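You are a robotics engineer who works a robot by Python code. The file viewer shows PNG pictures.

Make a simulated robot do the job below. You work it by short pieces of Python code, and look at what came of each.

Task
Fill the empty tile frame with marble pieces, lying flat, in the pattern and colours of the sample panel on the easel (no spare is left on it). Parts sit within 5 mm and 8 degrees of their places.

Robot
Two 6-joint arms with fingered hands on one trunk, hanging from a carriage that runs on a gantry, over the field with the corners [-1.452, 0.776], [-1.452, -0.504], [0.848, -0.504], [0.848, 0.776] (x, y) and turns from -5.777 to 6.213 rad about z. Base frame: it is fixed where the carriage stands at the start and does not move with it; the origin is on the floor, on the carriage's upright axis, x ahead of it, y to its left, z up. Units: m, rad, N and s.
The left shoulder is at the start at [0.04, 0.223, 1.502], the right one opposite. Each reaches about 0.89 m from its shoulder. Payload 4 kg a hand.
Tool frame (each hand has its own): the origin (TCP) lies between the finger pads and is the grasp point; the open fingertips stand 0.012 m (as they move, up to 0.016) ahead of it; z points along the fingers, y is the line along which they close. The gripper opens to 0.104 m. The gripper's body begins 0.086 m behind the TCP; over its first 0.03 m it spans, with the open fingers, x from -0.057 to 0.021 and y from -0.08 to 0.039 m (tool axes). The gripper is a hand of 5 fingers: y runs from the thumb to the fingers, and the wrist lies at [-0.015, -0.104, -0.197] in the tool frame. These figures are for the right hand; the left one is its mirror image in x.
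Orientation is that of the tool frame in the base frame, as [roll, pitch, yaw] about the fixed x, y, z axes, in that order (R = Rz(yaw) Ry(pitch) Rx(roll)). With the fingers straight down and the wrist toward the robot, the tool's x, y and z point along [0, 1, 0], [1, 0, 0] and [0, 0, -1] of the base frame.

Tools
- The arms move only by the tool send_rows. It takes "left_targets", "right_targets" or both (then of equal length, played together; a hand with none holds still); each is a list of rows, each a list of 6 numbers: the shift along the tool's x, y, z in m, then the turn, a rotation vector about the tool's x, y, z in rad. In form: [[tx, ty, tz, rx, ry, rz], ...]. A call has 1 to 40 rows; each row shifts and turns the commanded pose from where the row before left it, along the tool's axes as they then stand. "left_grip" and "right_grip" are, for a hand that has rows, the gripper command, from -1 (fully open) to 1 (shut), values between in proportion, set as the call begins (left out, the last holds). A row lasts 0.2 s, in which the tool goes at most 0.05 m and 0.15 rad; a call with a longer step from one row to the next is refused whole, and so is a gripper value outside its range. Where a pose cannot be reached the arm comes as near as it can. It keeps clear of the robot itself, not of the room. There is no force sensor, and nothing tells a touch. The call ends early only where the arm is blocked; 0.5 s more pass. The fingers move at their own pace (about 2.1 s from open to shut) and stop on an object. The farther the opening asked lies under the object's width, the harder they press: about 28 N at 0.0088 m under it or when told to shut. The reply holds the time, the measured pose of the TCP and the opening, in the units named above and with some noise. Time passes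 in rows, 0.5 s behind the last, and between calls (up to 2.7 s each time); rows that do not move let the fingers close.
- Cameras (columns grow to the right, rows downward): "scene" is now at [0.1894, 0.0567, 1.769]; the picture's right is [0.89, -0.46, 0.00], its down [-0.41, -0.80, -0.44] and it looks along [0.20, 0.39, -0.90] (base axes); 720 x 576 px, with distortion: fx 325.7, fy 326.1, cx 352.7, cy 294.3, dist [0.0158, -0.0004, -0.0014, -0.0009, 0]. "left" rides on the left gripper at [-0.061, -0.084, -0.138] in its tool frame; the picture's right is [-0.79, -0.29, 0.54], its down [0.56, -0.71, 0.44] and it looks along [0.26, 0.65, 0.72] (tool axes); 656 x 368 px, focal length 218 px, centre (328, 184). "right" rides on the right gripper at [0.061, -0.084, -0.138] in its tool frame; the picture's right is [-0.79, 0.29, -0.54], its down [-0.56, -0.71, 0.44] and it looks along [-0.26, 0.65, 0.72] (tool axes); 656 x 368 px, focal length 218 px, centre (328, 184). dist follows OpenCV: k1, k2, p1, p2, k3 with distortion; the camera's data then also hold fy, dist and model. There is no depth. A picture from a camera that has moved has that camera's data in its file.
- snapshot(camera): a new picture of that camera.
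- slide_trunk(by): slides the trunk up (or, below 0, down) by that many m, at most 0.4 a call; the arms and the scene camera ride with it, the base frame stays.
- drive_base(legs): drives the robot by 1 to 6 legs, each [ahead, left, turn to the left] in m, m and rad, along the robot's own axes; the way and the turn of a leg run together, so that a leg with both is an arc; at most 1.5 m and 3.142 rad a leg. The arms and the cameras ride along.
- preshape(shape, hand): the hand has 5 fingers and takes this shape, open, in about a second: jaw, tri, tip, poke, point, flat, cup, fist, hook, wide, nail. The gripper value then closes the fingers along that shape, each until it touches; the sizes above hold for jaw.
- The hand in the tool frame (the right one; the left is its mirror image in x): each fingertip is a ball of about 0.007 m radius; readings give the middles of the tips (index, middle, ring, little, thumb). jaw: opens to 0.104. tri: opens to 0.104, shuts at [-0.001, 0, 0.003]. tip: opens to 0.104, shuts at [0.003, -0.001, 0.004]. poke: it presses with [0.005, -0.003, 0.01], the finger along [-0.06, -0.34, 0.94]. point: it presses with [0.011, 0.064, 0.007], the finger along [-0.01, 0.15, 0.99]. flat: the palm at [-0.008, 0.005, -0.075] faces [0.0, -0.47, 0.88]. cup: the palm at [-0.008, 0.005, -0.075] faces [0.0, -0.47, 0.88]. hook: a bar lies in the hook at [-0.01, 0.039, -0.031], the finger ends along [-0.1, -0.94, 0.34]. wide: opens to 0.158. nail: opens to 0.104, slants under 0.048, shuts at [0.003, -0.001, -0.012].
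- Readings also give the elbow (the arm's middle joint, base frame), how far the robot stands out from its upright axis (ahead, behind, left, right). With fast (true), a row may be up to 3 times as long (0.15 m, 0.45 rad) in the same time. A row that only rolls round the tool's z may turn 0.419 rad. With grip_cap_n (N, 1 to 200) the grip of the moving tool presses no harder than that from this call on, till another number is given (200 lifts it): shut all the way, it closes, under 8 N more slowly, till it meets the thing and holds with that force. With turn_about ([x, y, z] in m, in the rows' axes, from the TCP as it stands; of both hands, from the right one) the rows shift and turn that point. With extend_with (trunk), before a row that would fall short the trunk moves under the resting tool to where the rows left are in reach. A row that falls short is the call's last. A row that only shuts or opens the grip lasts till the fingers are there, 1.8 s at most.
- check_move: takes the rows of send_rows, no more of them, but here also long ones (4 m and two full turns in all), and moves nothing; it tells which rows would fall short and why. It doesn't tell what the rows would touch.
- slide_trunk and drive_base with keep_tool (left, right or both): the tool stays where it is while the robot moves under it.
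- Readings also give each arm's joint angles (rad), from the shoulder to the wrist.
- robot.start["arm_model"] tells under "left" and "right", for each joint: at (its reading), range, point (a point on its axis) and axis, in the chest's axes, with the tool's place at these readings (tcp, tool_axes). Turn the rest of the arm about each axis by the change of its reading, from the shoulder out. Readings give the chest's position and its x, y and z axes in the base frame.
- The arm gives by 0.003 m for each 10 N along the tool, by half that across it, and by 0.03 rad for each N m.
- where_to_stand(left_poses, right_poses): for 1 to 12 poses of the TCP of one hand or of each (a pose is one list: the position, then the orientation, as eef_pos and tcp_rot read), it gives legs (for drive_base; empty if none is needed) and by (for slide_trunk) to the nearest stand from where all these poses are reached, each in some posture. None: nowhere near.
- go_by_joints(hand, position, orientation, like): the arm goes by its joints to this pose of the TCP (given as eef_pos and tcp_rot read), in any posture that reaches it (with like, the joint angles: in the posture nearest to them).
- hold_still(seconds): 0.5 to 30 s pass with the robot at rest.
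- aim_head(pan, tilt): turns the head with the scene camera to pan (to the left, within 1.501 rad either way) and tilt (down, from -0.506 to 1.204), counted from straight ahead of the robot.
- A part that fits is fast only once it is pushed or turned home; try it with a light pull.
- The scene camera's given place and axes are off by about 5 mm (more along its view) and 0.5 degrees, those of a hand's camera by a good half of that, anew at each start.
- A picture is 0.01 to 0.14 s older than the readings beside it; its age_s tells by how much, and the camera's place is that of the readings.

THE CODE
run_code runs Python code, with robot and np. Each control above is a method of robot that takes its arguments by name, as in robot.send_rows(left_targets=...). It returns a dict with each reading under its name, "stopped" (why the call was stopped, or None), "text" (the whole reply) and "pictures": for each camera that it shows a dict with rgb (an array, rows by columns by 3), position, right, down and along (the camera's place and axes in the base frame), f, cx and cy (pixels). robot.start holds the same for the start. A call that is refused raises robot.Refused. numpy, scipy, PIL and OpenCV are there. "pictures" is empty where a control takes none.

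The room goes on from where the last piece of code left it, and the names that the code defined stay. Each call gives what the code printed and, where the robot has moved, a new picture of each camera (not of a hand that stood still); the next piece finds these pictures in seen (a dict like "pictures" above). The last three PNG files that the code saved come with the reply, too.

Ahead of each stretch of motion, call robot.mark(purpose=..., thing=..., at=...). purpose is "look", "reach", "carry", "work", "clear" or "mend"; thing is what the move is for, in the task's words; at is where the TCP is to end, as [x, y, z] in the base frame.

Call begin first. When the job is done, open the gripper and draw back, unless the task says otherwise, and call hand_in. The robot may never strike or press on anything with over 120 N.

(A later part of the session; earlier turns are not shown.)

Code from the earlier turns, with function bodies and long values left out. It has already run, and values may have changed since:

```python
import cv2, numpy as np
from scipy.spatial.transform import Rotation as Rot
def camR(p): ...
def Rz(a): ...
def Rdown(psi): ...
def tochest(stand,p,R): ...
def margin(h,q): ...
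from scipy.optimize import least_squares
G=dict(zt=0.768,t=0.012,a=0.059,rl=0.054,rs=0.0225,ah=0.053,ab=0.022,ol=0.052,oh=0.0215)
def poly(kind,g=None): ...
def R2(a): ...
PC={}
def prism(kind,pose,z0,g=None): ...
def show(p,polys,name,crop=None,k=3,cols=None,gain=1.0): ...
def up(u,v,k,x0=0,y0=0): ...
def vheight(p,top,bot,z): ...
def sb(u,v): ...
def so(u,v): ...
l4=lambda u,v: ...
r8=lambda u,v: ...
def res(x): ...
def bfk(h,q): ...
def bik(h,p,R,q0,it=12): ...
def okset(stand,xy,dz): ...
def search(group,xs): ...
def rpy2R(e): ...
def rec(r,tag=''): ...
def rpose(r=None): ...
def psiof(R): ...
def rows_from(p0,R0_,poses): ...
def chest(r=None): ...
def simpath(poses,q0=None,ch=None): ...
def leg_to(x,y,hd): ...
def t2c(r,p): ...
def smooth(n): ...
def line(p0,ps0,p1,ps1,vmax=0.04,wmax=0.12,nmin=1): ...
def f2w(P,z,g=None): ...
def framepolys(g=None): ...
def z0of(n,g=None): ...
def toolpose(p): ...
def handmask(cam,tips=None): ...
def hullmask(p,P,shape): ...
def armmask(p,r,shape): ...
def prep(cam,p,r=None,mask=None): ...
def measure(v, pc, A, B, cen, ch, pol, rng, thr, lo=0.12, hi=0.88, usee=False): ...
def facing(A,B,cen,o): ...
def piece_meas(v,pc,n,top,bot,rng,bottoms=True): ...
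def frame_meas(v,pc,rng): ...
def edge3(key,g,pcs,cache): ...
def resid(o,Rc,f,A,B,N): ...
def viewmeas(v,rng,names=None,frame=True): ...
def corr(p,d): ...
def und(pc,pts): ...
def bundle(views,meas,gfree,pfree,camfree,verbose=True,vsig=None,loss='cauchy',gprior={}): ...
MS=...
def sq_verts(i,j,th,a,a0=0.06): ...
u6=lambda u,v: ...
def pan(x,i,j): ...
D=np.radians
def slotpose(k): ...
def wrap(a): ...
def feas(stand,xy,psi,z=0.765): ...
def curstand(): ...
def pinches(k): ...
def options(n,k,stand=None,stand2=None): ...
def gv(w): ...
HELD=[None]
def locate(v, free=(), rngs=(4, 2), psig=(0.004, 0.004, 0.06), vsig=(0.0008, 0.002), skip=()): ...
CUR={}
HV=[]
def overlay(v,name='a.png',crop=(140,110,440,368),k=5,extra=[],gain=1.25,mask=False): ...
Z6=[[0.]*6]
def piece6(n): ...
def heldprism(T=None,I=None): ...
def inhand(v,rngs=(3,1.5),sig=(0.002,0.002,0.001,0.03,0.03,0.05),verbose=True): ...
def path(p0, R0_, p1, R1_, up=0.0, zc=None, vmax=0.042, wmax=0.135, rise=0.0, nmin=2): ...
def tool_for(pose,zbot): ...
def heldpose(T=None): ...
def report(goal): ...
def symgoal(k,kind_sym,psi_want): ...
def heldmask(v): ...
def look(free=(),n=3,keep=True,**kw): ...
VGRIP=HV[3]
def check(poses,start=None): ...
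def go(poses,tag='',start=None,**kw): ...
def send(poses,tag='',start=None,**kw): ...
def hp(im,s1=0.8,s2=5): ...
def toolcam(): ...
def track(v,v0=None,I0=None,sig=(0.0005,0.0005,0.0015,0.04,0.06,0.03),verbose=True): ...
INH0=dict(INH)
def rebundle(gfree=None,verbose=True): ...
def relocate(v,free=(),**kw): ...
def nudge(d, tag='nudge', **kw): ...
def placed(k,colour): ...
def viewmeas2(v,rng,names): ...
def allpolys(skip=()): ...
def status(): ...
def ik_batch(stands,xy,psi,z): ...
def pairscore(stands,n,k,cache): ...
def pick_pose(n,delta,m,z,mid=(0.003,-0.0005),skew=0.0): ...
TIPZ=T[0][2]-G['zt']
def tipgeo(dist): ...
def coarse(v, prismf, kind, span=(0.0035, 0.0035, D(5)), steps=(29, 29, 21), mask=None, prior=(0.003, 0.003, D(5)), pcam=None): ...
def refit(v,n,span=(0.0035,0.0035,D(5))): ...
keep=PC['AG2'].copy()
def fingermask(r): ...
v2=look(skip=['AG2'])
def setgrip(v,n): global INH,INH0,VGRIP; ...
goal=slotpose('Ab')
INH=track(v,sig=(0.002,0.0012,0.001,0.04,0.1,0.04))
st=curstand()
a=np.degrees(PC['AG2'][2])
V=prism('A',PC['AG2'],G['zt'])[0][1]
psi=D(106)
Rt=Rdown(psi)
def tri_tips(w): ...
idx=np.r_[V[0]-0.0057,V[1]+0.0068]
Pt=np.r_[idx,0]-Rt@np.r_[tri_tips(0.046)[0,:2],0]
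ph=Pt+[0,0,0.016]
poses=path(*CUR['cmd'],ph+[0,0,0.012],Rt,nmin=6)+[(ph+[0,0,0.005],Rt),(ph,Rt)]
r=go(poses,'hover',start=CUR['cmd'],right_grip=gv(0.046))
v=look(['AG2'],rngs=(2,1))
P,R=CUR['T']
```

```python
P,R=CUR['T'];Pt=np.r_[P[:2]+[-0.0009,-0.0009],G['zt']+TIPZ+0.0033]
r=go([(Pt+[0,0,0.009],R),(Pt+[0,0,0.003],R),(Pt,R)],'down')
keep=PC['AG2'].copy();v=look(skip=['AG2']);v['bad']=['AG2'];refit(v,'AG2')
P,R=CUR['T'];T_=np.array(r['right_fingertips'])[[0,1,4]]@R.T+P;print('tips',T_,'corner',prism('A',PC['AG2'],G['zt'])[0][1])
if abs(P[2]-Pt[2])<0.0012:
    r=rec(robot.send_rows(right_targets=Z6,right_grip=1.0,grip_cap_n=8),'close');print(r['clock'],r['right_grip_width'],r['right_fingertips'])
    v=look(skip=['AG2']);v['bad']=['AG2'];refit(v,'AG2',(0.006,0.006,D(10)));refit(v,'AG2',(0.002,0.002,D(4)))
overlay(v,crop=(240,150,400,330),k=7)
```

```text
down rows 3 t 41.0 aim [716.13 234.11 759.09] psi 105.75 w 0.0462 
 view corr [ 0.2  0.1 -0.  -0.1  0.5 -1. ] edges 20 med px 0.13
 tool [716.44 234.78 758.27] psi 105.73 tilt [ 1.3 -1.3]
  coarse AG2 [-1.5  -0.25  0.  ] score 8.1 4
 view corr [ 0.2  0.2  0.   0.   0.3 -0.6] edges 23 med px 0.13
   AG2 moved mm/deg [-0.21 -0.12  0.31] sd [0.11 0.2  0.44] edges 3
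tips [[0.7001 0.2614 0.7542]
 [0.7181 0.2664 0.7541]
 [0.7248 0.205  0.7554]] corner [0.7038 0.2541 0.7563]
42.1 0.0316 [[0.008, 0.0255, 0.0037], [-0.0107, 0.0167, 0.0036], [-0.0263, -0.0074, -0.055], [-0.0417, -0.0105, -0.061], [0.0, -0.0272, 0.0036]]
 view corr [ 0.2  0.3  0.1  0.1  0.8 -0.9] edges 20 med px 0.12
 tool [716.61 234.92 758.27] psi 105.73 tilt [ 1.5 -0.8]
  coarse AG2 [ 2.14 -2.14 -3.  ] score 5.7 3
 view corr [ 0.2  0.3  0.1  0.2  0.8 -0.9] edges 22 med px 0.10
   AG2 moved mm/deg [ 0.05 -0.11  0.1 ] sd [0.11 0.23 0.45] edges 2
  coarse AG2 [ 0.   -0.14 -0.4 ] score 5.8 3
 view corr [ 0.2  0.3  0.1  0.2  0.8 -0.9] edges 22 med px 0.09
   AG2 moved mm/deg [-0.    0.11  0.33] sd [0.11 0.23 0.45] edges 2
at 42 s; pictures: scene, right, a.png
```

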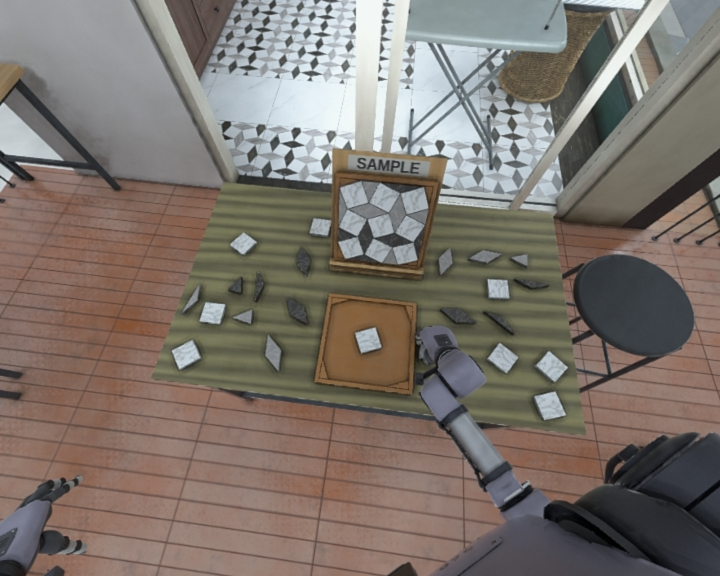

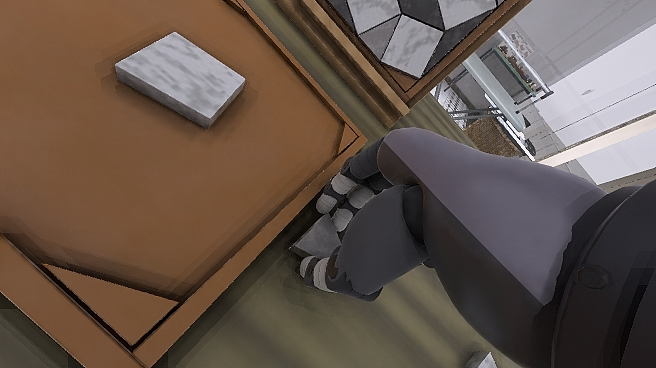

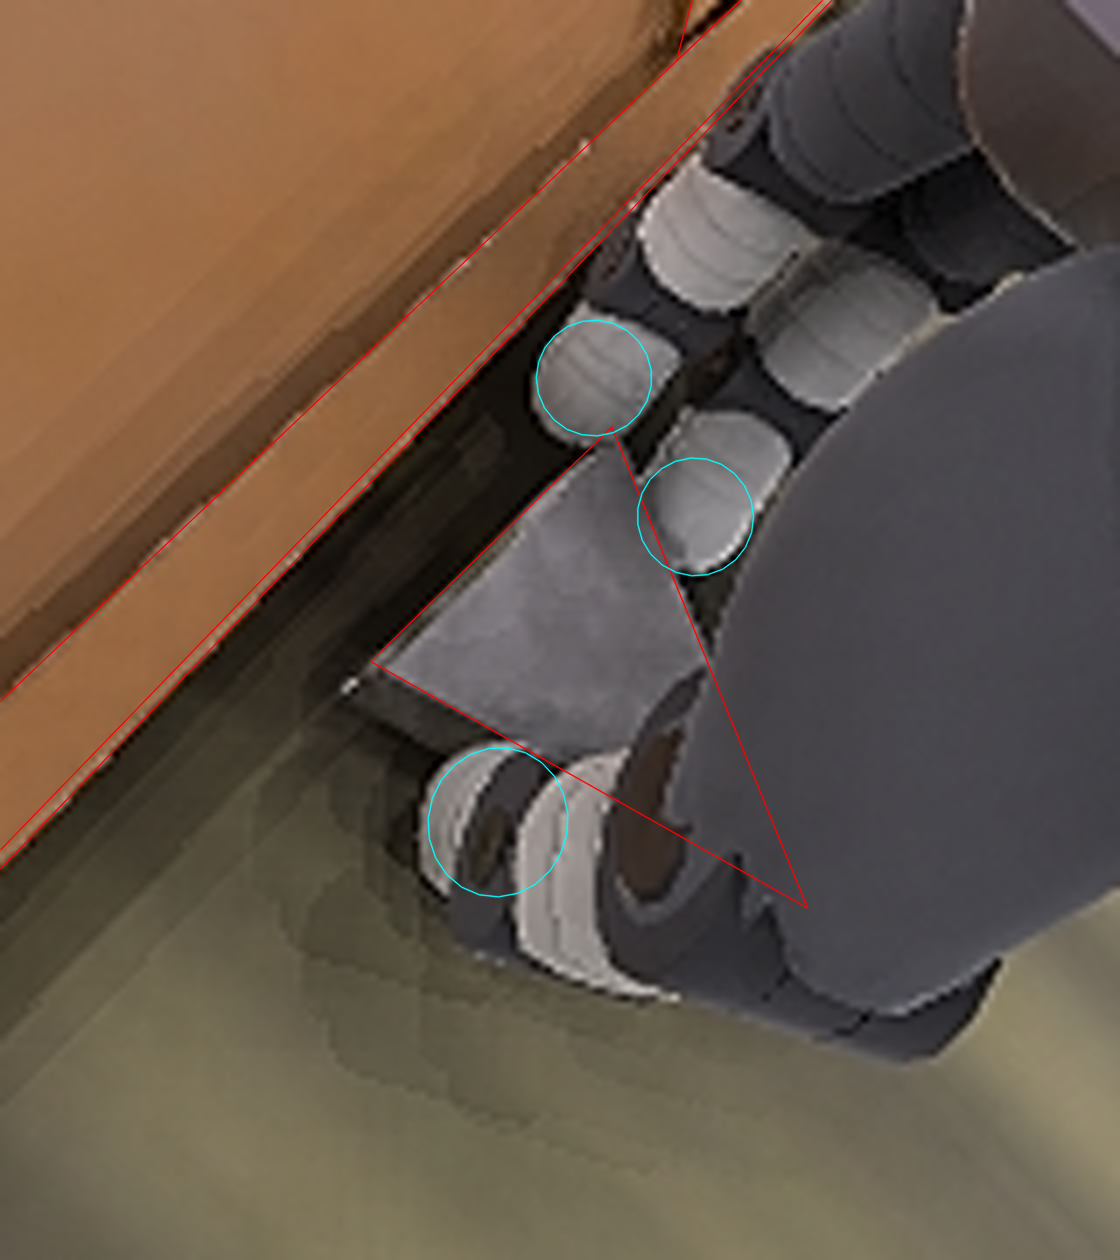

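```python
setgrip(v,'AG2');CUR['T']=toolpose(v['p'])
robot.mark(purpose='carry',thing='grey pointed triangle marble piece',at=[*map(float,goal[:2]),0.765])
P,R=CUR['T']
r=go([(P+[0.0005,0,0.004],R),(P+[0.002,0,0.012],R),(P+[0.002,0,0.022],R)],'lift');print(r['right_fingertips'])
v=look();INH=track(v,sig=(0.002,0.002,0.001,0.04,0.1,0.04));overlay(v,crop=(240,150,400,330),k=7,extra=heldprism())
```

```text
in hand [-4.54 -6.64  2.01] yaw -159.10
lift rows 3 t 43.2 aim [718.61 234.91 780.26] psi 105.73 w 0.0289 
[[0.0076, 0.0239, 0.0048], [-0.01, 0.0138, 0.0045], [-0.0261, -0.0077, -0.0626], [-0.0422, -0.0105, -0.0669], [0.0003, -0.0259, 0.0035]]
 view corr [-0.3  0.4  0.2  0.2  0.4 -1.8] edges 21 med px 0.11
 tool [717.87 234.47 780.36] psi 105.74 tilt [ 2.6 -2. ]
 slip [ 1.01  0.15  0.18  1.16 -5.03  1.31] sd [0.36 0.5  0.82 1.39 2.2  0.73] rms 0.48 n 677 px shift [-1.44 -0.66]
at 43 s; pictures: scene, right, a.png
```

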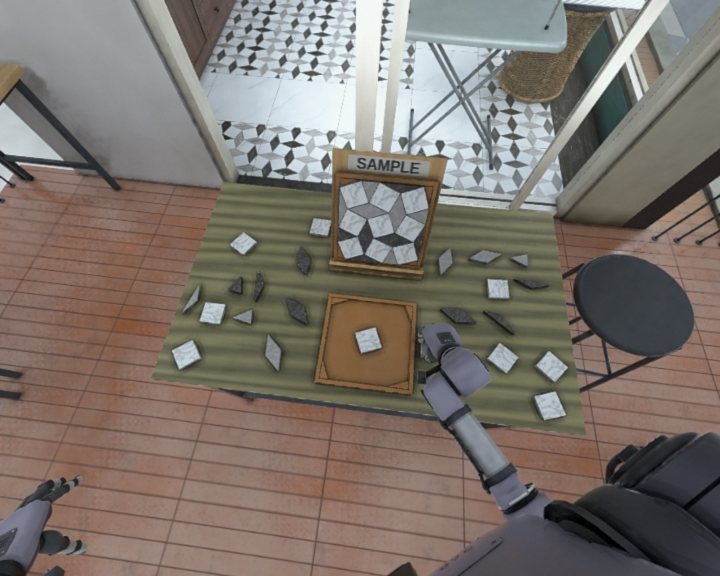

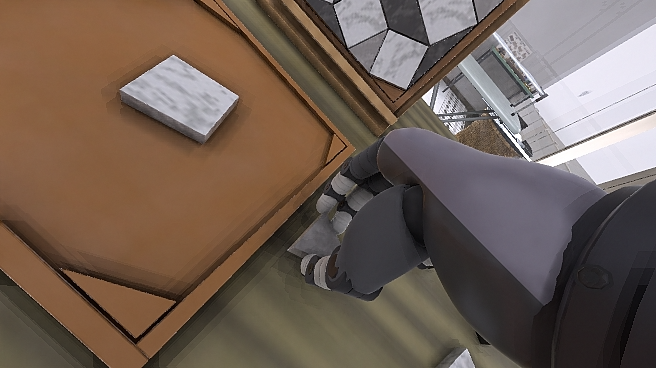

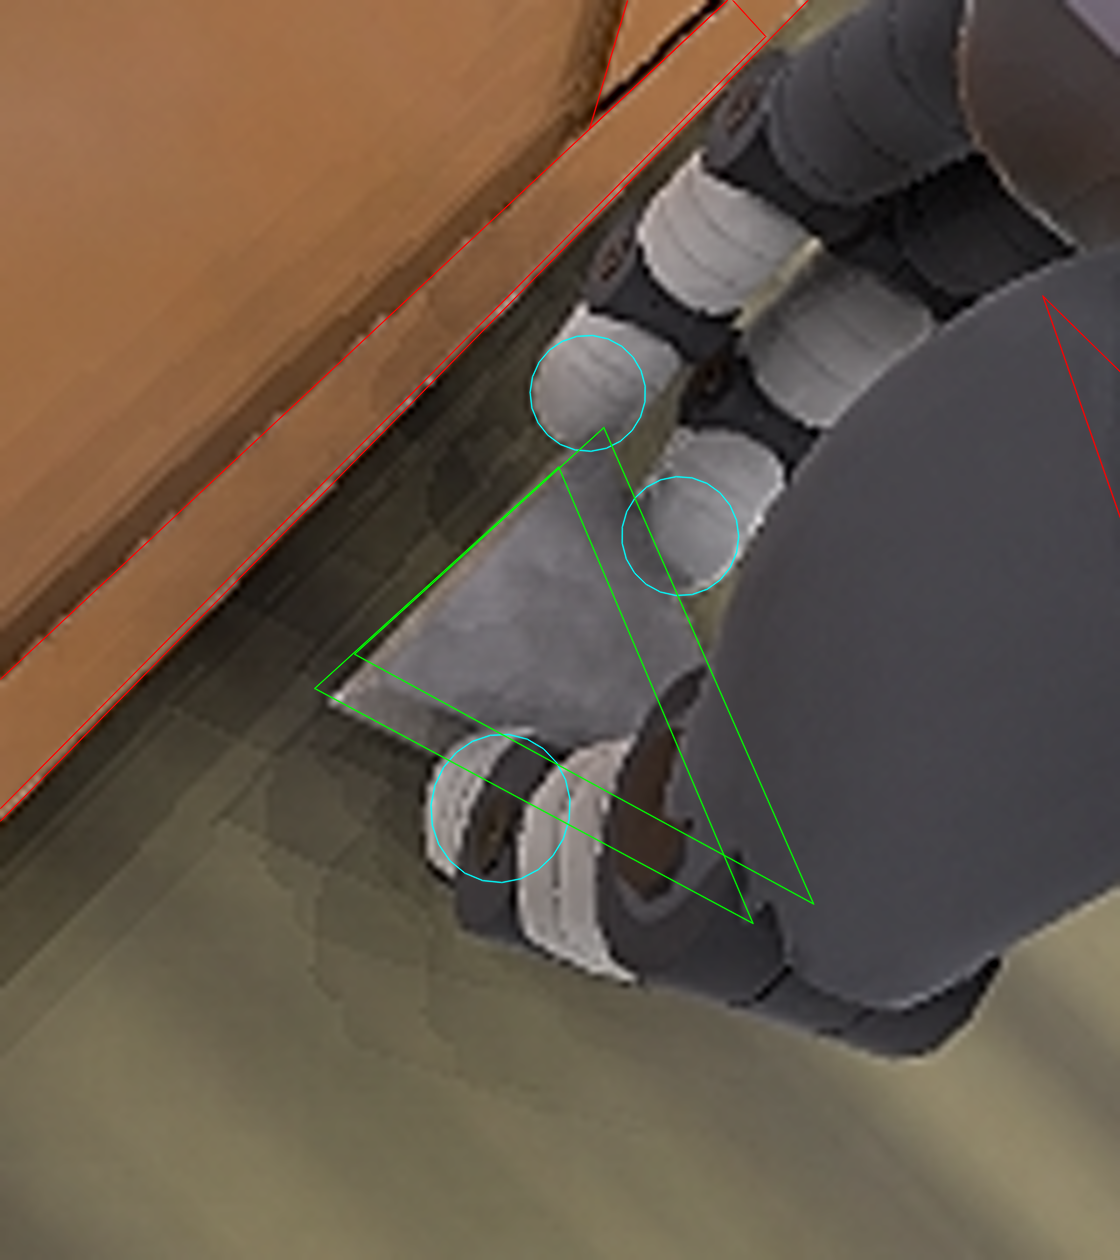

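```python
INH=dict(INH0)
def carry_to(goal,above,zc=None,tag='carry',tail=(0.009,0.003),**kw):
    Pt,Rt=tool_for(goal,G['Ff']+above);P,R=CUR['T']
    zc=zc or max(P[2],Pt[2]+tail[0]+0.002,tool_for(goal,G['Ff']+G['t']+0.012)[0][2])
    poses=path(P,R,Pt+[0,0,tail[0]],Rt,zc=zc)+[(Pt+[0,0,d],Rt) for d in tail[1:]]+[(Pt,Rt)]
    return go(poses,tag,**kw)
r=carry_to(goal+[0,0.002,0],0.012);print(r['right_fingertips'])
v=look()
def inhand3(v,span=(0.003,0.003,D(6))):
    T=toolpose(v['p']);P,R=T;I0=dict(INH)
    def I(e): return dict(p=I0['p']+R.T@np.r_[e[:2],0],R=R.T@Rz(e[2])@R@I0['R'])
    e,sc_,ne=coarse(v,lambda e:heldprism(T,I(e)),HELD[0],span,mask=v['fmask']);print('  in-hand search',np.round(e*[1e3,1e3,57.3],2),'score %.1f'%sc_,ne);return I(e)
INH=inhand3(v);report(goal);overlay(v,crop=(240,150,400,330),k=7,extra=heldprism(),gain=1.6);show(v['p'],[],'b.png',(260,180,370,290),10,gain=1.8)
```

```text
carry rows 16 t 46.9 aim [597.57 138.58 777.29] psi -159.08 w 0.0291 
[[0.0076, 0.0239, 0.0048], [-0.0098, 0.0145, 0.0029], [-0.0279, -0.0037, -0.0648], [-0.0429, -0.0071, -0.0696], [0.0003, -0.0259, 0.0035]]
 view corr [-0.8  0.1  0.9  0.6  2.  -0.4] edges 16 med px 0.14
 tool [596.38 137.56 776.78] psi -159.18 tilt [-0.6  3.5]
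  in-hand search [ 0.64 -1.29  2.4 ] score 5.4 3
 held piece off goal mm/deg [-0.54 -0.31  2.31] above floor 11.5 tilt deg [ 0.08 -0.11]
at 47 s; pictures: scene, right, a.png, b.png
```

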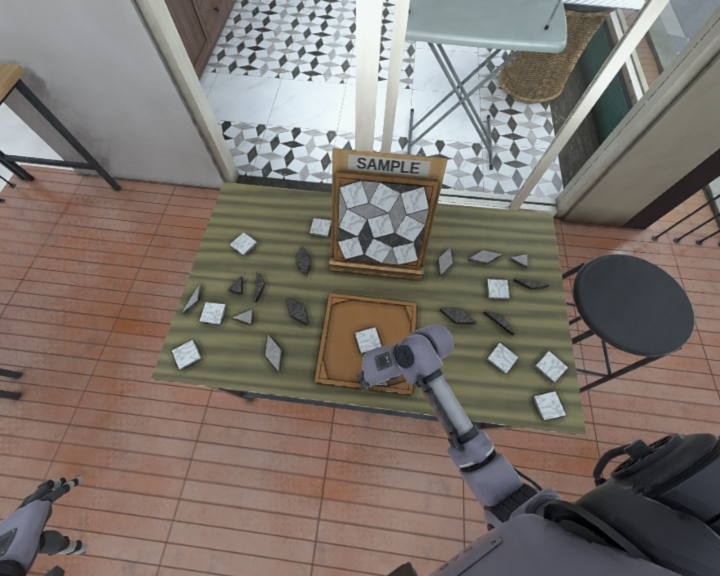

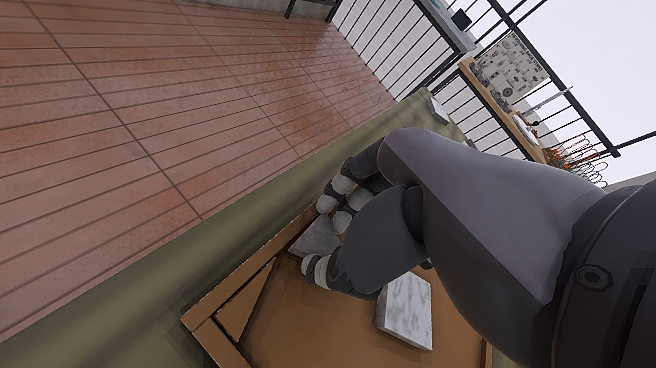

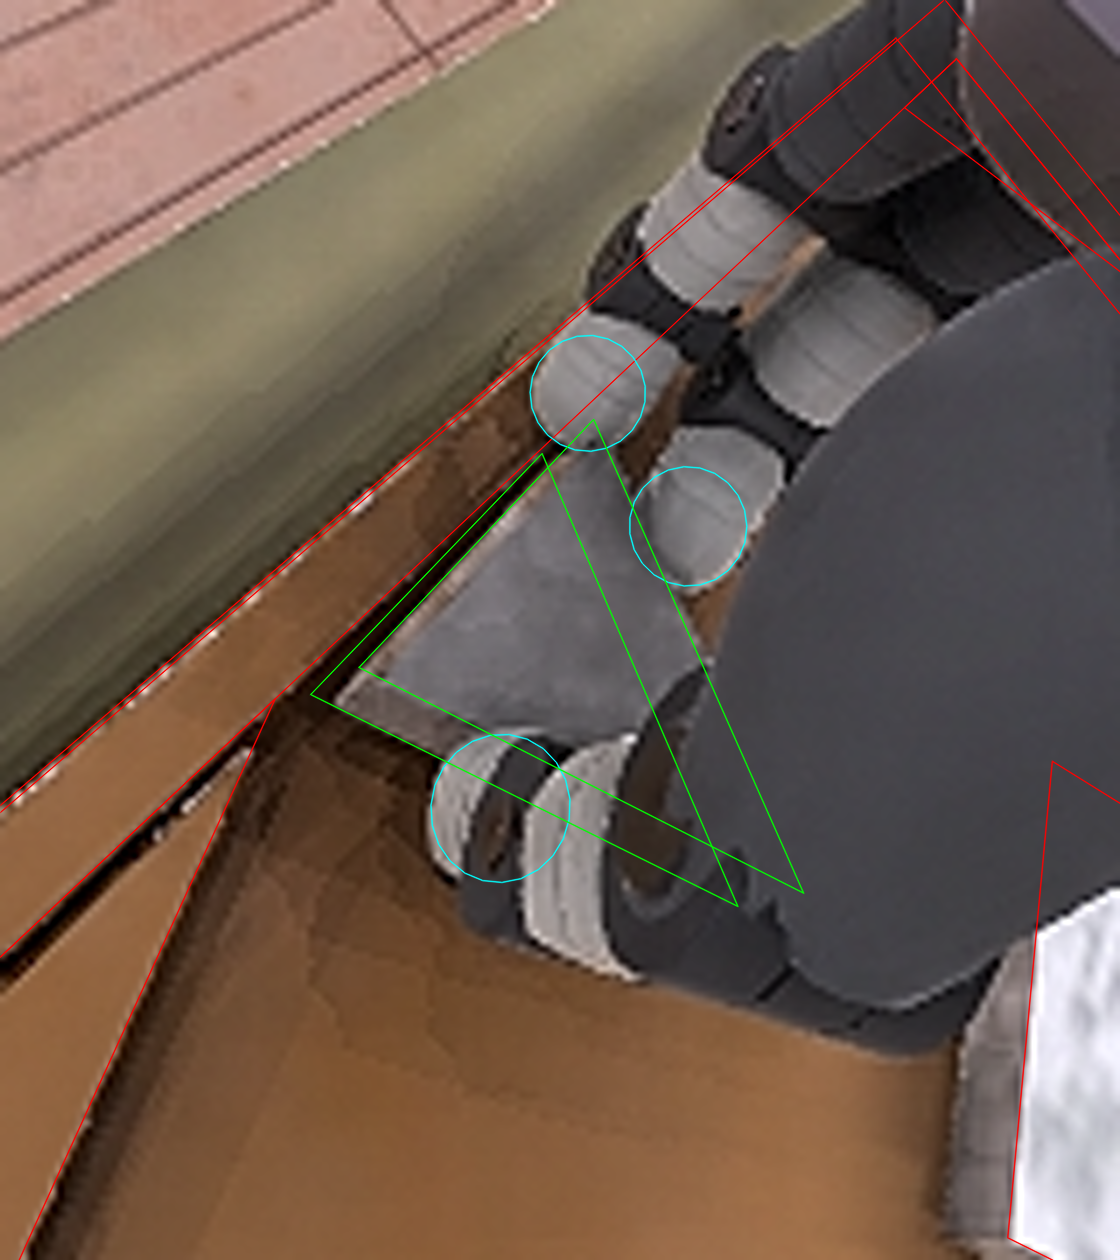

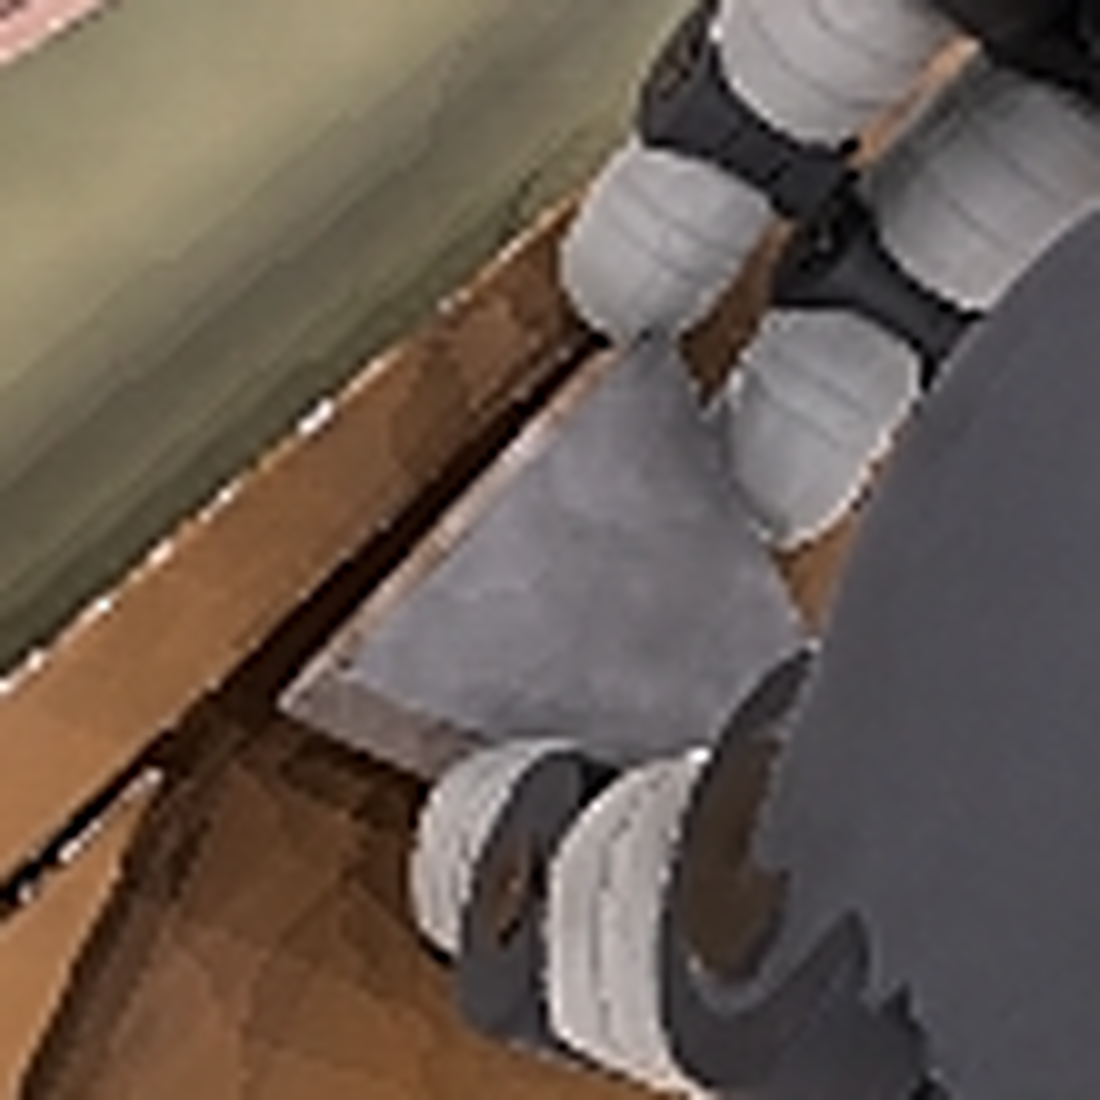

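```python
def manual(v,pts,crop,k,sig=(0.003,0.003,0.0008,0.03,0.05,0.08),I0=None):
    pc=toolcam();I0=I0 or INH0;sig=np.array(sig);N=und(pc,np.array([[up(u,w_,k,*crop[:2])] for _,_,u,w_ in pts]));T=(np.zeros(3),np.eye(3))
    I=lambda x:dict(p=I0['p']+x[:3],R=Rot.from_rotvec(x[3:]).as_matrix()@I0['R'])
    def fun(x):
        tb=dict(zip('tb',heldprism(T,I(x))));n=len(tb['t'])
        return np.r_[resid(pc['position'],camR(pc),pc['f'],np.array([tb[w][i] for w,i,_,_ in pts]),np.array([tb[w][(i+1)%n] for w,i,_,_ in pts]),N).ravel()/0.3,x/sig]
    o=least_squares(fun,np.zeros(6),x_scale=sig);kk=np.array([1e3]*3+[57.3]*3)
    print(' manual',np.round(o.x*kk,2),'sd',np.round(np.sqrt(np.diag(np.linalg.inv(o.jac.T@o.jac)))*kk,2),'res',np.round(o.fun[:-6]*0.3,1));return I(o.x)
INH=manual(v,[('t',1,347,678),('t',1,620,365),('b',1,278,708),('b',1,595,353),('t',2,347,678),('t',2,475,735),('b',2,278,708),('b',2,430,781),('t',0,682,355),('t',0,806,635)],(260,180),10)
report(goal);overlay(v,crop=(260,180,370,290),k=10,extra=heldprism(),gain=1.8)
P,R=CUR['T'];print('tips',np.array(r['right_fingertips'])[[0,1,4]]@R.T+P,'rim inner y',G['fy']-G['Fi'],'rim top',G['Fz'])
```

```text
manual [-1.47  0.58  1.24  0.01  1.78 -3.65] sd [0.26 0.36 0.65 0.67 0.79 0.32] res [-0.  -0.  -0.2 -0.1  0.4 -0.2 -0.3 -0.3 -0.2 -0.3]
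 held piece off goal mm/deg [-2.25  2.14  3.55] above floor 10.3 tilt deg [-0.63  1.53]
tips [[0.5767 0.122  0.7719]
 [0.5793 0.1416 0.7739]
 [0.6207 0.1465 0.7733]] rim inner y 0.1244330372020507 rim top 0.7581843660883014
at 47 s; pictures: a.png
```

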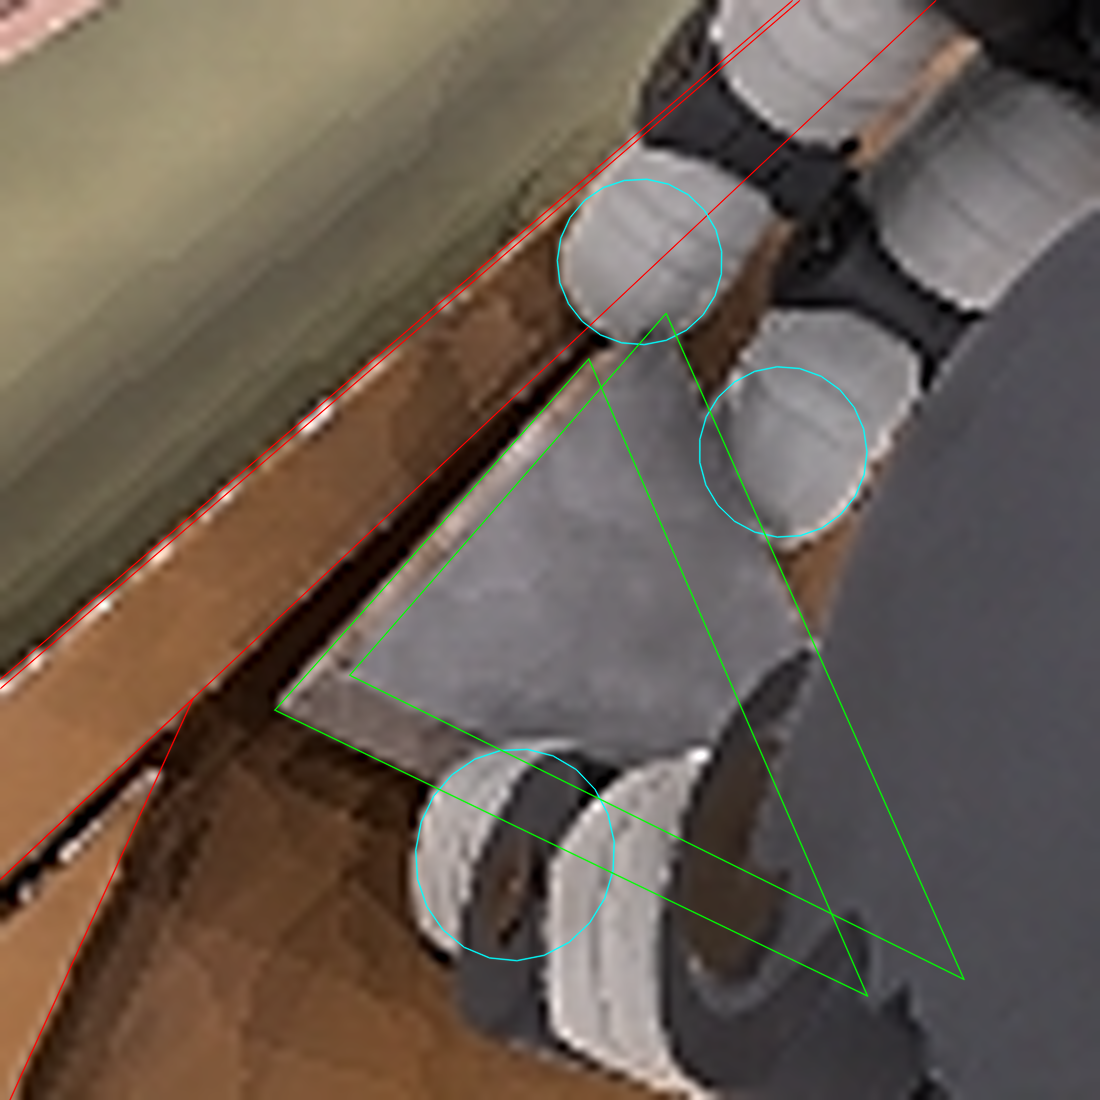

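```python
def rebase(v):
    global INH0,VGRIP
    INH0=dict(INH);VGRIP=v
rebase(v)
def settle(goal,dz,tag='lower',last=0.003,**kw):
    # correct sideways first, finish straight down
    hp_,zb,_=heldpose();e=goal-hp_;e[2]=wrap(e[2]);P,R=CUR['T'];c=P+R@INH['p'];Q=Rz(e[2]);Pt=c+Q@(P-c)+[e[0],e[1],dz]
    poses=[(Pt+[0,0,min(last,-dz*0.6)],Q@R),(Pt,Q@R)] if dz<-0.002 else [(Pt,Q@R)]
    return go(poses,tag,**kw)
r=settle(goal,-0.0064);print(r['right_fingertips'])
v=look();INH=track(v,sig=(0.0007,0.0007,0.0007,0.02,0.03,0.02));report(goal);overlay(v,crop=(260,180,370,290),k=10,extra=heldprism(),gain=1.8)
```

```text
lower rows 2 t 47.7 aim [598.16 135.65 770.38] psi -162.72 w 0.0293 
[[0.0076, 0.0239, 0.0048], [-0.0098, 0.0145, 0.0029], [-0.0279, -0.0037, -0.0648], [-0.0429, -0.0071, -0.0696], [0.0003, -0.0259, 0.0035]]
 view corr [-0.9 -0.   0.3  0.8  0.4 -1. ] edges 19 med px 0.15
 tool [598.85 136.76 770.17] psi -162.54 tilt [0.1 2.8]
 slip [-0.02 -0.03 -0.01 -0.33 -0.09  0.01] sd [0.24 0.31 0.54 0.77 1.07 0.4 ] rms 0.24 n 670 px shift [0.01 0.04]
 held piece off goal mm/deg [0.69 1.14 0.19] above floor 3.7 tilt deg [-0.23  1.62]
at 48 s; pictures: scene, right, a.png
```

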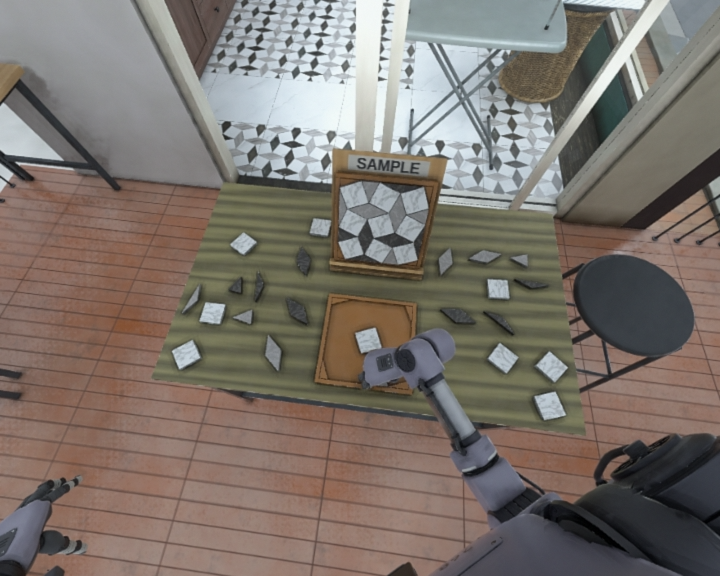

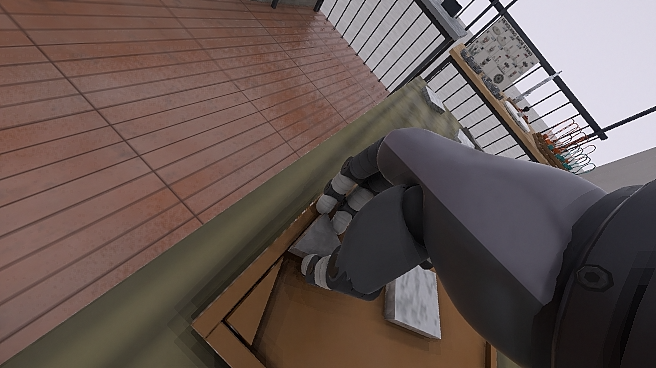

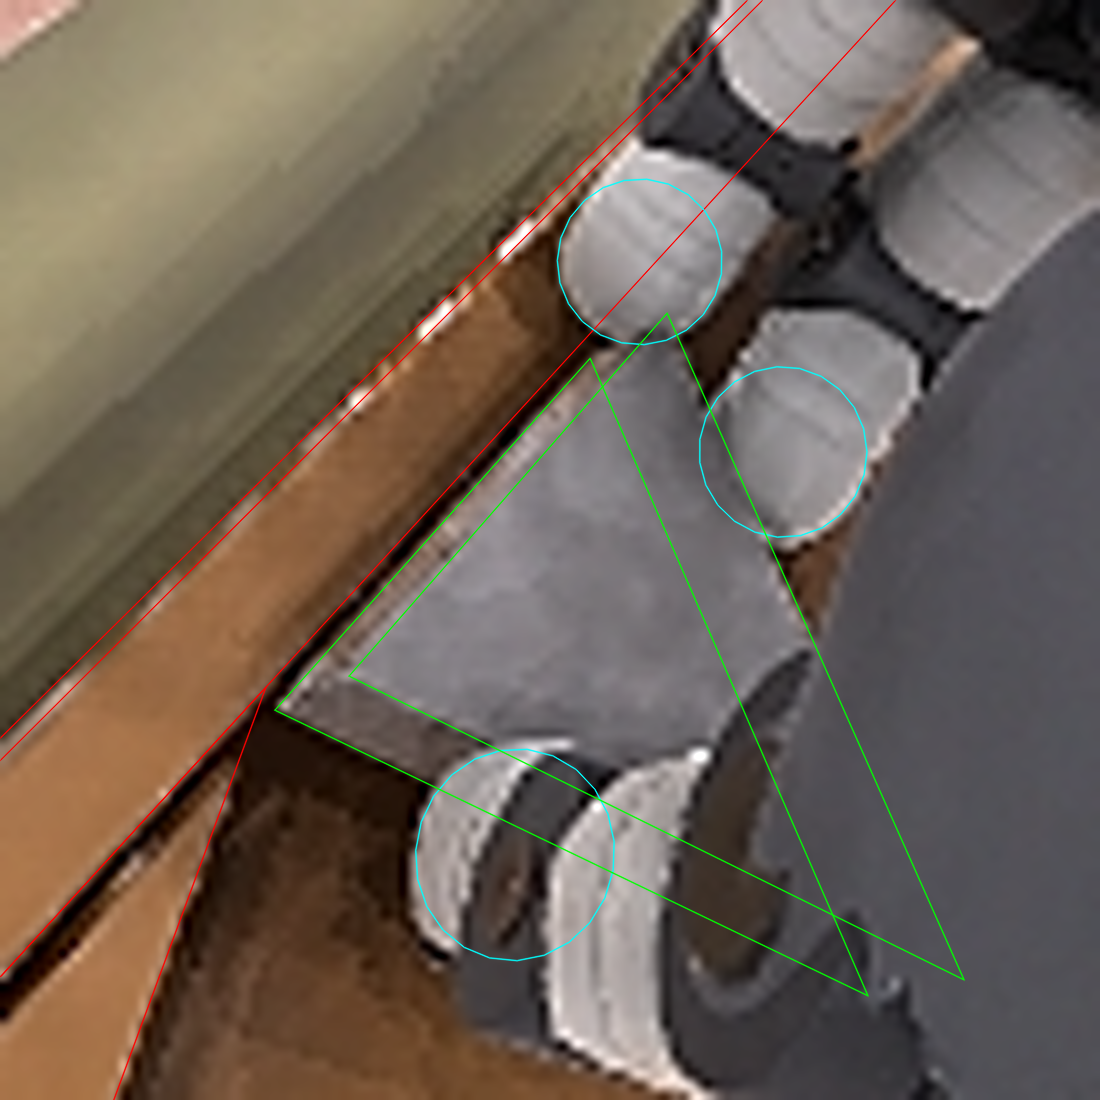

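```python
r=settle(goal+[0,-0.0005,0],-0.0003,'ease')
v=look();INH=track(v,sig=(0.0007,0.0007,0.0007,0.02,0.03,0.02));e=report(goal)
if np.hypot(e[0],e[1]+0.0005)<0.0009:
    robot.mark(purpose='clear',thing='grey pointed triangle marble piece',at=[*map(float,goal[:2]),0.80])
    r=rec(robot.send_rows(right_targets=Z6,right_grip=gv(0.046)),'open');print(r['clock'],r['right_grip_width'],r['right_fingertips'])
    n=placed('Ab','G');v=look(skip=[n]);refit(v,n);status()
overlay(v,crop=(260,180,370,290),k=10,gain=1.8)
```

```text
ease rows 1 t 48.4 aim [598.13 135.13 769.87] psi -162.72 w 0.0294 
 view corr [ 0.3  1.2  0.9 -1.1  0.5  0.1] edges 19 med px 0.13
 tool [598.31 134.85 770.8 ] psi -163.02 tilt [0.2 3.8]
 slip [-0.28 -0.08  0.01 -0.1  -0.68 -0.45] sd [0.26 0.32 0.55 0.86 1.29 0.48] rms 0.32 n 670 px shift [0.15 0.37]
 held piece off goal mm/deg [ 0.18 -0.53  0.16] above floor 4.3 tilt deg [-0.27  0.94]
50.0 0.046 [[0.0084, 0.03, 0.0037], [-0.0101, 0.0302, 0.0039], [-0.0259, -0.0075, -0.0561], [-0.0422, -0.0084, -0.0614], [-0.0006, -0.0307, 0.0035]]
 view corr [ 0.2  1.   0.7 -1.4  1.2 -0.3] edges 19 med px 0.12
 tool [598.33 134.2  770.96] psi -163.03 tilt [0.3 3.6]
  coarse AG_Ab [0.   0.25 0.  ] score 9.3 5
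 view corr [ 0.2  0.7  0.5 -1.7  0.8  0.3] edges 20 med px 0.14
   AG_Ab moved mm/deg [ 0.25 -0.78 -0.31] sd [0.27 0.29 0.92] edges 2
   SW_C [-0.5   0.31  0.09]
   AG_Ab [ 0.44 -1.06 -0.16]
at 50 s; pictures: scene, right, a.png
```

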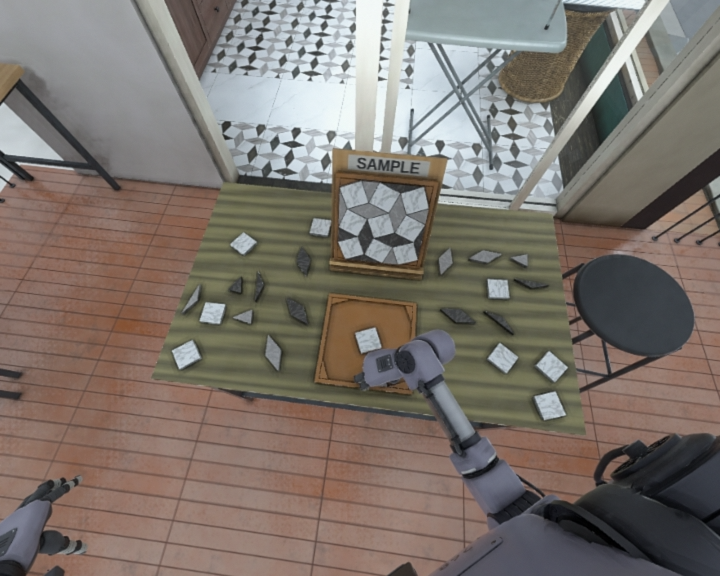

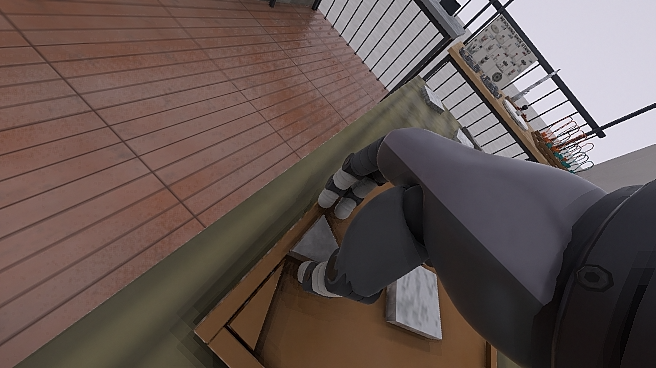

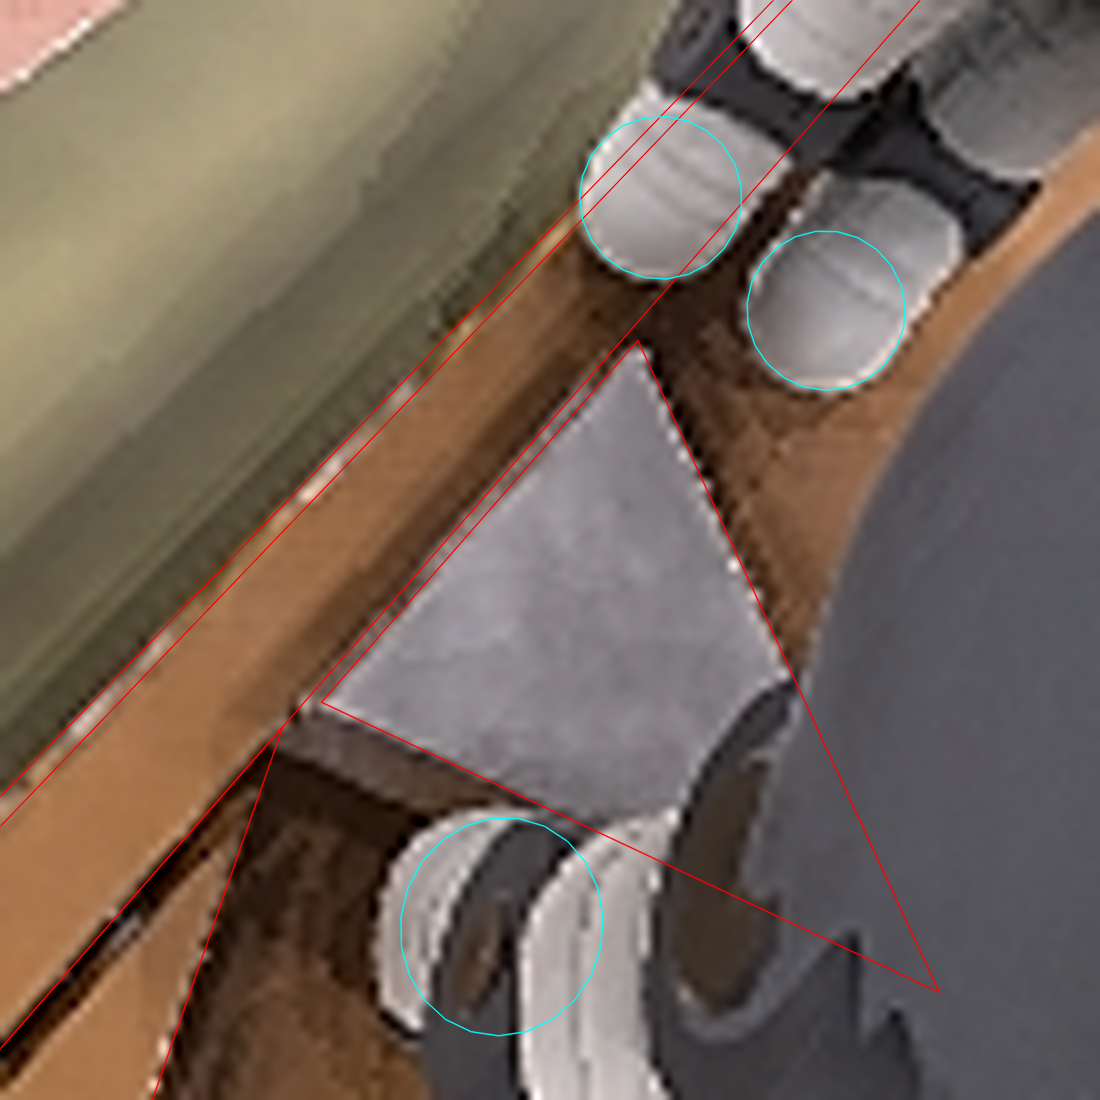

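```python
def tri_pick(n,delta,z,m=(0,0)): return pick_pose(n,delta,m,z,(-0.0003,-0.0004),0.0)
def reach(Pt,Rt,w,thing,hover=0.020,zc=None,tail=(0.010,0.004)):
    robot.mark(purpose='reach',thing=thing,at=[float(x) for x in Pt])
    P,R=CUR['T'];ph=Pt+[0,0,hover];zc=zc or max(P[2],G['Ff']+G['t']+TIPZ+0.022)
    poses=path(P,R,ph+[0,0,tail[0]],Rt,zc=max(zc,ph[2]+tail[0]))+[(ph+[0,0,d],Rt) for d in tail[1:]]+[(ph,Rt)]
    Q,E=simpath(poses);print(' sim margin %.2f'%min(margin('right',q) for q in Q),'q5',np.round([Q[:,5].min(),Q[:,5].max()],2),'max step %.2f'%np.abs(np.diff(Q,axis=0)).max())
    if P[2]<zc-0.012:   # leave the frame before the fingers spread
        k=next(i for i,(p,_) in enumerate(poses) if p[2]>P[2]+0.010)
        c=check(poses)
        if not c['text'].startswith('every row is in reach'): raise RuntimeError(c['text'])
    return go(poses,'reach',right_grip=gv(w))
H=lambda h:G['zt']+TIPZ+h
n='S8';print(options(n,'BM'))
Pt,Rt=tri_pick(n,0,H(0.0035));print(np.degrees(psiof(Rt)))
P,R=CUR['T'];ph=Pt+[0,0,0.02]
poses=path(P,R,ph+[0,0,0.01],Rt,zc=0.80)+[(ph+[0,0,0.004],Rt),(ph,Rt)]
Q,E=simpath(poses);print(np.round(Q,2));print(check(poses)['text'])
```

```text
[(41.0, 90.0, 0.0, 289.0, 248.0, 0.21, 0.06, -1.55, -1.89), (49.0, 90.0, 270.0, 199.0, 248.0, 0.17, 0.06, -0.78, -1.89), (229.0, 90.0, 90.0, 19.0, 248.0, 0.23, 0.06, -1.23, -1.89)]
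-161.12768321992993
[[-0.3  -0.07  0.    1.94  0.55 -1.44 -1.28]
 [-0.34 -0.01  0.    2.02  0.6  -1.46 -1.24]
 [-0.42  0.14  0.    2.07  0.73 -1.4  -1.2 ]
 [-0.51  0.31  0.    2.1   0.86 -1.28 -1.18]
 [-0.62  0.49  0.    2.12  0.99 -1.14 -1.17]
 [-0.73  0.67  0.    2.11  1.12 -0.96 -1.19]
 [-0.85  0.86  0.    2.09  1.28 -0.77 -1.24]
 [-0.97  1.05  0.    2.04  1.5  -0.57 -1.38]
 [-1.09  1.24  0.    1.97  1.9  -0.41 -1.69]
 [-1.15  1.36  0.    1.83  2.42 -0.42 -2.16]
 [-1.15  1.39  0.    1.68  2.7  -0.53 -2.45]
 [-1.15  1.36  0.    1.55  2.75 -0.65 -2.55]
 [-1.15  1.29  0.    1.52  2.62 -0.68 -2.48]
 [-1.12  1.25  0.    1.52  2.54 -0.69 -2.43]
 [-1.1   1.22  0.    1.51  2.5  -0.71 -2.41]]
right hand would fall short: row 11, 12 (row 11: joint 1 at its end (1 is at the shoulder); short by 0.03 m and 0.0 rad; another posture of the arm reaches the last pose; with extend_with the robot looks for a place from which the rows are in reach)
right fingertips at the last pose, as now bent (base frame): [[1.013, 0.114, 0.776], [1.007, 0.131, 0.776], [1.037, 0.158, 0.836], [1.033, 0.174, 0.842], [1.068, 0.141, 0.777]]
at 50 s; pictures: scene
```

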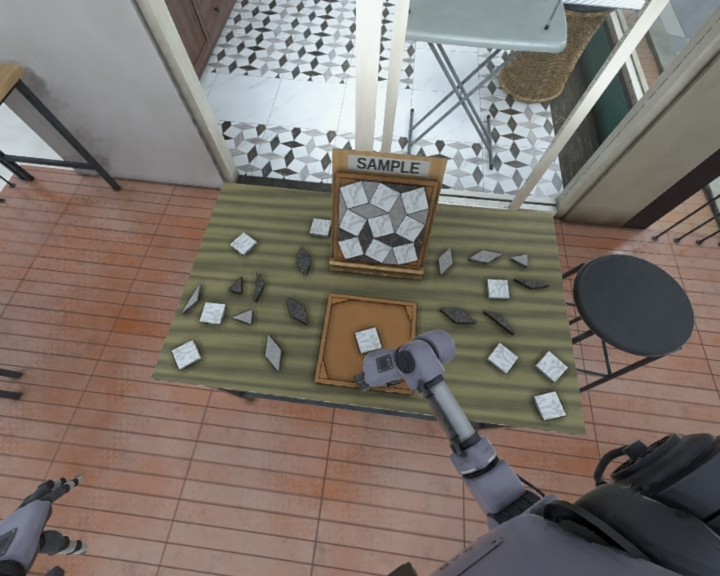

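```python
def path(p0,R0_,p1,R1_,zc=None,vmax=0.042,wmax=0.135,nmin=2,hd=None):
    zc=max(p0[2],p1[2]) if zc is None else zc
    dist=np.linalg.norm((np.array(p1)-p0)[:2]);hd=(curstand()[2] if hd is None else hd)
    ps0=hd+wrap(psiof(R0_)-hd);ps1=hd+wrap(psiof(R1_)-hd)
    u=np.linspace(0,1,600);sm=lambda t: (lambda t:t*t*(3-2*t))(np.clip(t,0,1))
    a=0.15 if zc-p0[2]>0.004 else 0.0; b=0.15 if zc-p1[2]>0.004 else 0.0
    h=sm((u-a)/(1-a-b))
    z=zc+(p0[2]-zc)*(1-sm(u/0.22))+(p1[2]-zc)*sm((u-0.78)/0.22)
    P=np.c_[p0[0]+(p1[0]-p0[0])*h,p0[1]+(p1[1]-p0[1])*h,z]
    t0=Rot.from_matrix(Rdown(ps0).T@R0_).as_rotvec();t1=Rot.from_matrix(Rdown(ps1).T@R1_).as_rotvec()
    dang=np.hypot(ps1-ps0,np.linalg.norm(t1-t0))
    dP=np.diff(P,axis=0);cost=np.sqrt(np.maximum(np.hypot(dP[:,0],dP[:,1])/vmax,np.diff(h)*dang/wmax)**2+(dP[:,2]/0.016)**2)+1e-6;cum=np.r_[0,np.cumsum(cost)]
    n=int(max(nmin,np.ceil(cum[-1]+1.0)));w=np.ones(n)
    if n>2:w[0]=0.55;w[-1]=0.45
    tt=np.interp(np.cumsum(w)/w.sum()*cum[-1],cum,u);out=[]
    for t in tt:
        hh=np.interp(t,u,h);out.append((np.array([np.interp(t,u,P[:,k]) for k in range(3)]),Rdown(ps0+(ps1-ps0)*hh)@Rot.from_rotvec(t0+(t1-t0)*hh).as_matrix()))
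    out[-1]=(np.array(p1,float),R1_);return out
def tryplan(Pt,Rt,place_xy,place_psi,zc=0.80):
    P,R=CUR['T'];a=path(P,R,Pt,Rt,zc=zc);b=path(Pt,Rt,np.r_[place_xy[:2],0.768],Rdown(place_psi),zc=zc)
    Q,E=simpath(a+b);m=np.array([margin('right',q) for q in Q])
    print(' rows',len(a),len(b),'margin %.2f %.2f'%(m[:len(a)].min(),m[len(a):].min()),'err %.4f'%E.max(),'q5',np.round([Q[:,5].min(),Q[:,5].max()],2),'step %.2f'%np.abs(np.diff(Q,axis=0)).max(),'pick q',np.round(Q[len(a)-1],2))
    return Q
for n,d in (('S8',90),('S7',90),('S6',90)):
    Pt,Rt=tri_pick(n,d,H(0.0035));print(n,np.degrees(psiof(Rt))%360);Q=tryplan(Pt,Rt,slotpose('BM'),D(247.5))
```

```text
S8 288.87231678007004
 rows 17 17 margin 0.12 0.00 err 0.0305 q5 [-2.01 -1.42] step 0.14 pick q [-0.74  0.83  0.    1.72  1.   -1.54 -2.79]
S7 227.88509837150363
 rows 17 18 margin 0.12 0.01 err 0.0000 q5 [-2.   -0.99] step 0.17 pick q [-0.45  0.98  0.    1.13  1.73 -1.38 -2.45]
S6 234.02390726763906
 rows 14 15 margin 0.12 0.01 err 0.0000 q5 [-2.  -1.3] step 0.17 pick q [-0.36  0.84  0.    1.45  1.47 -1.45 -2.15]
at 50 s; pictures: none, as the robot has not moved
```

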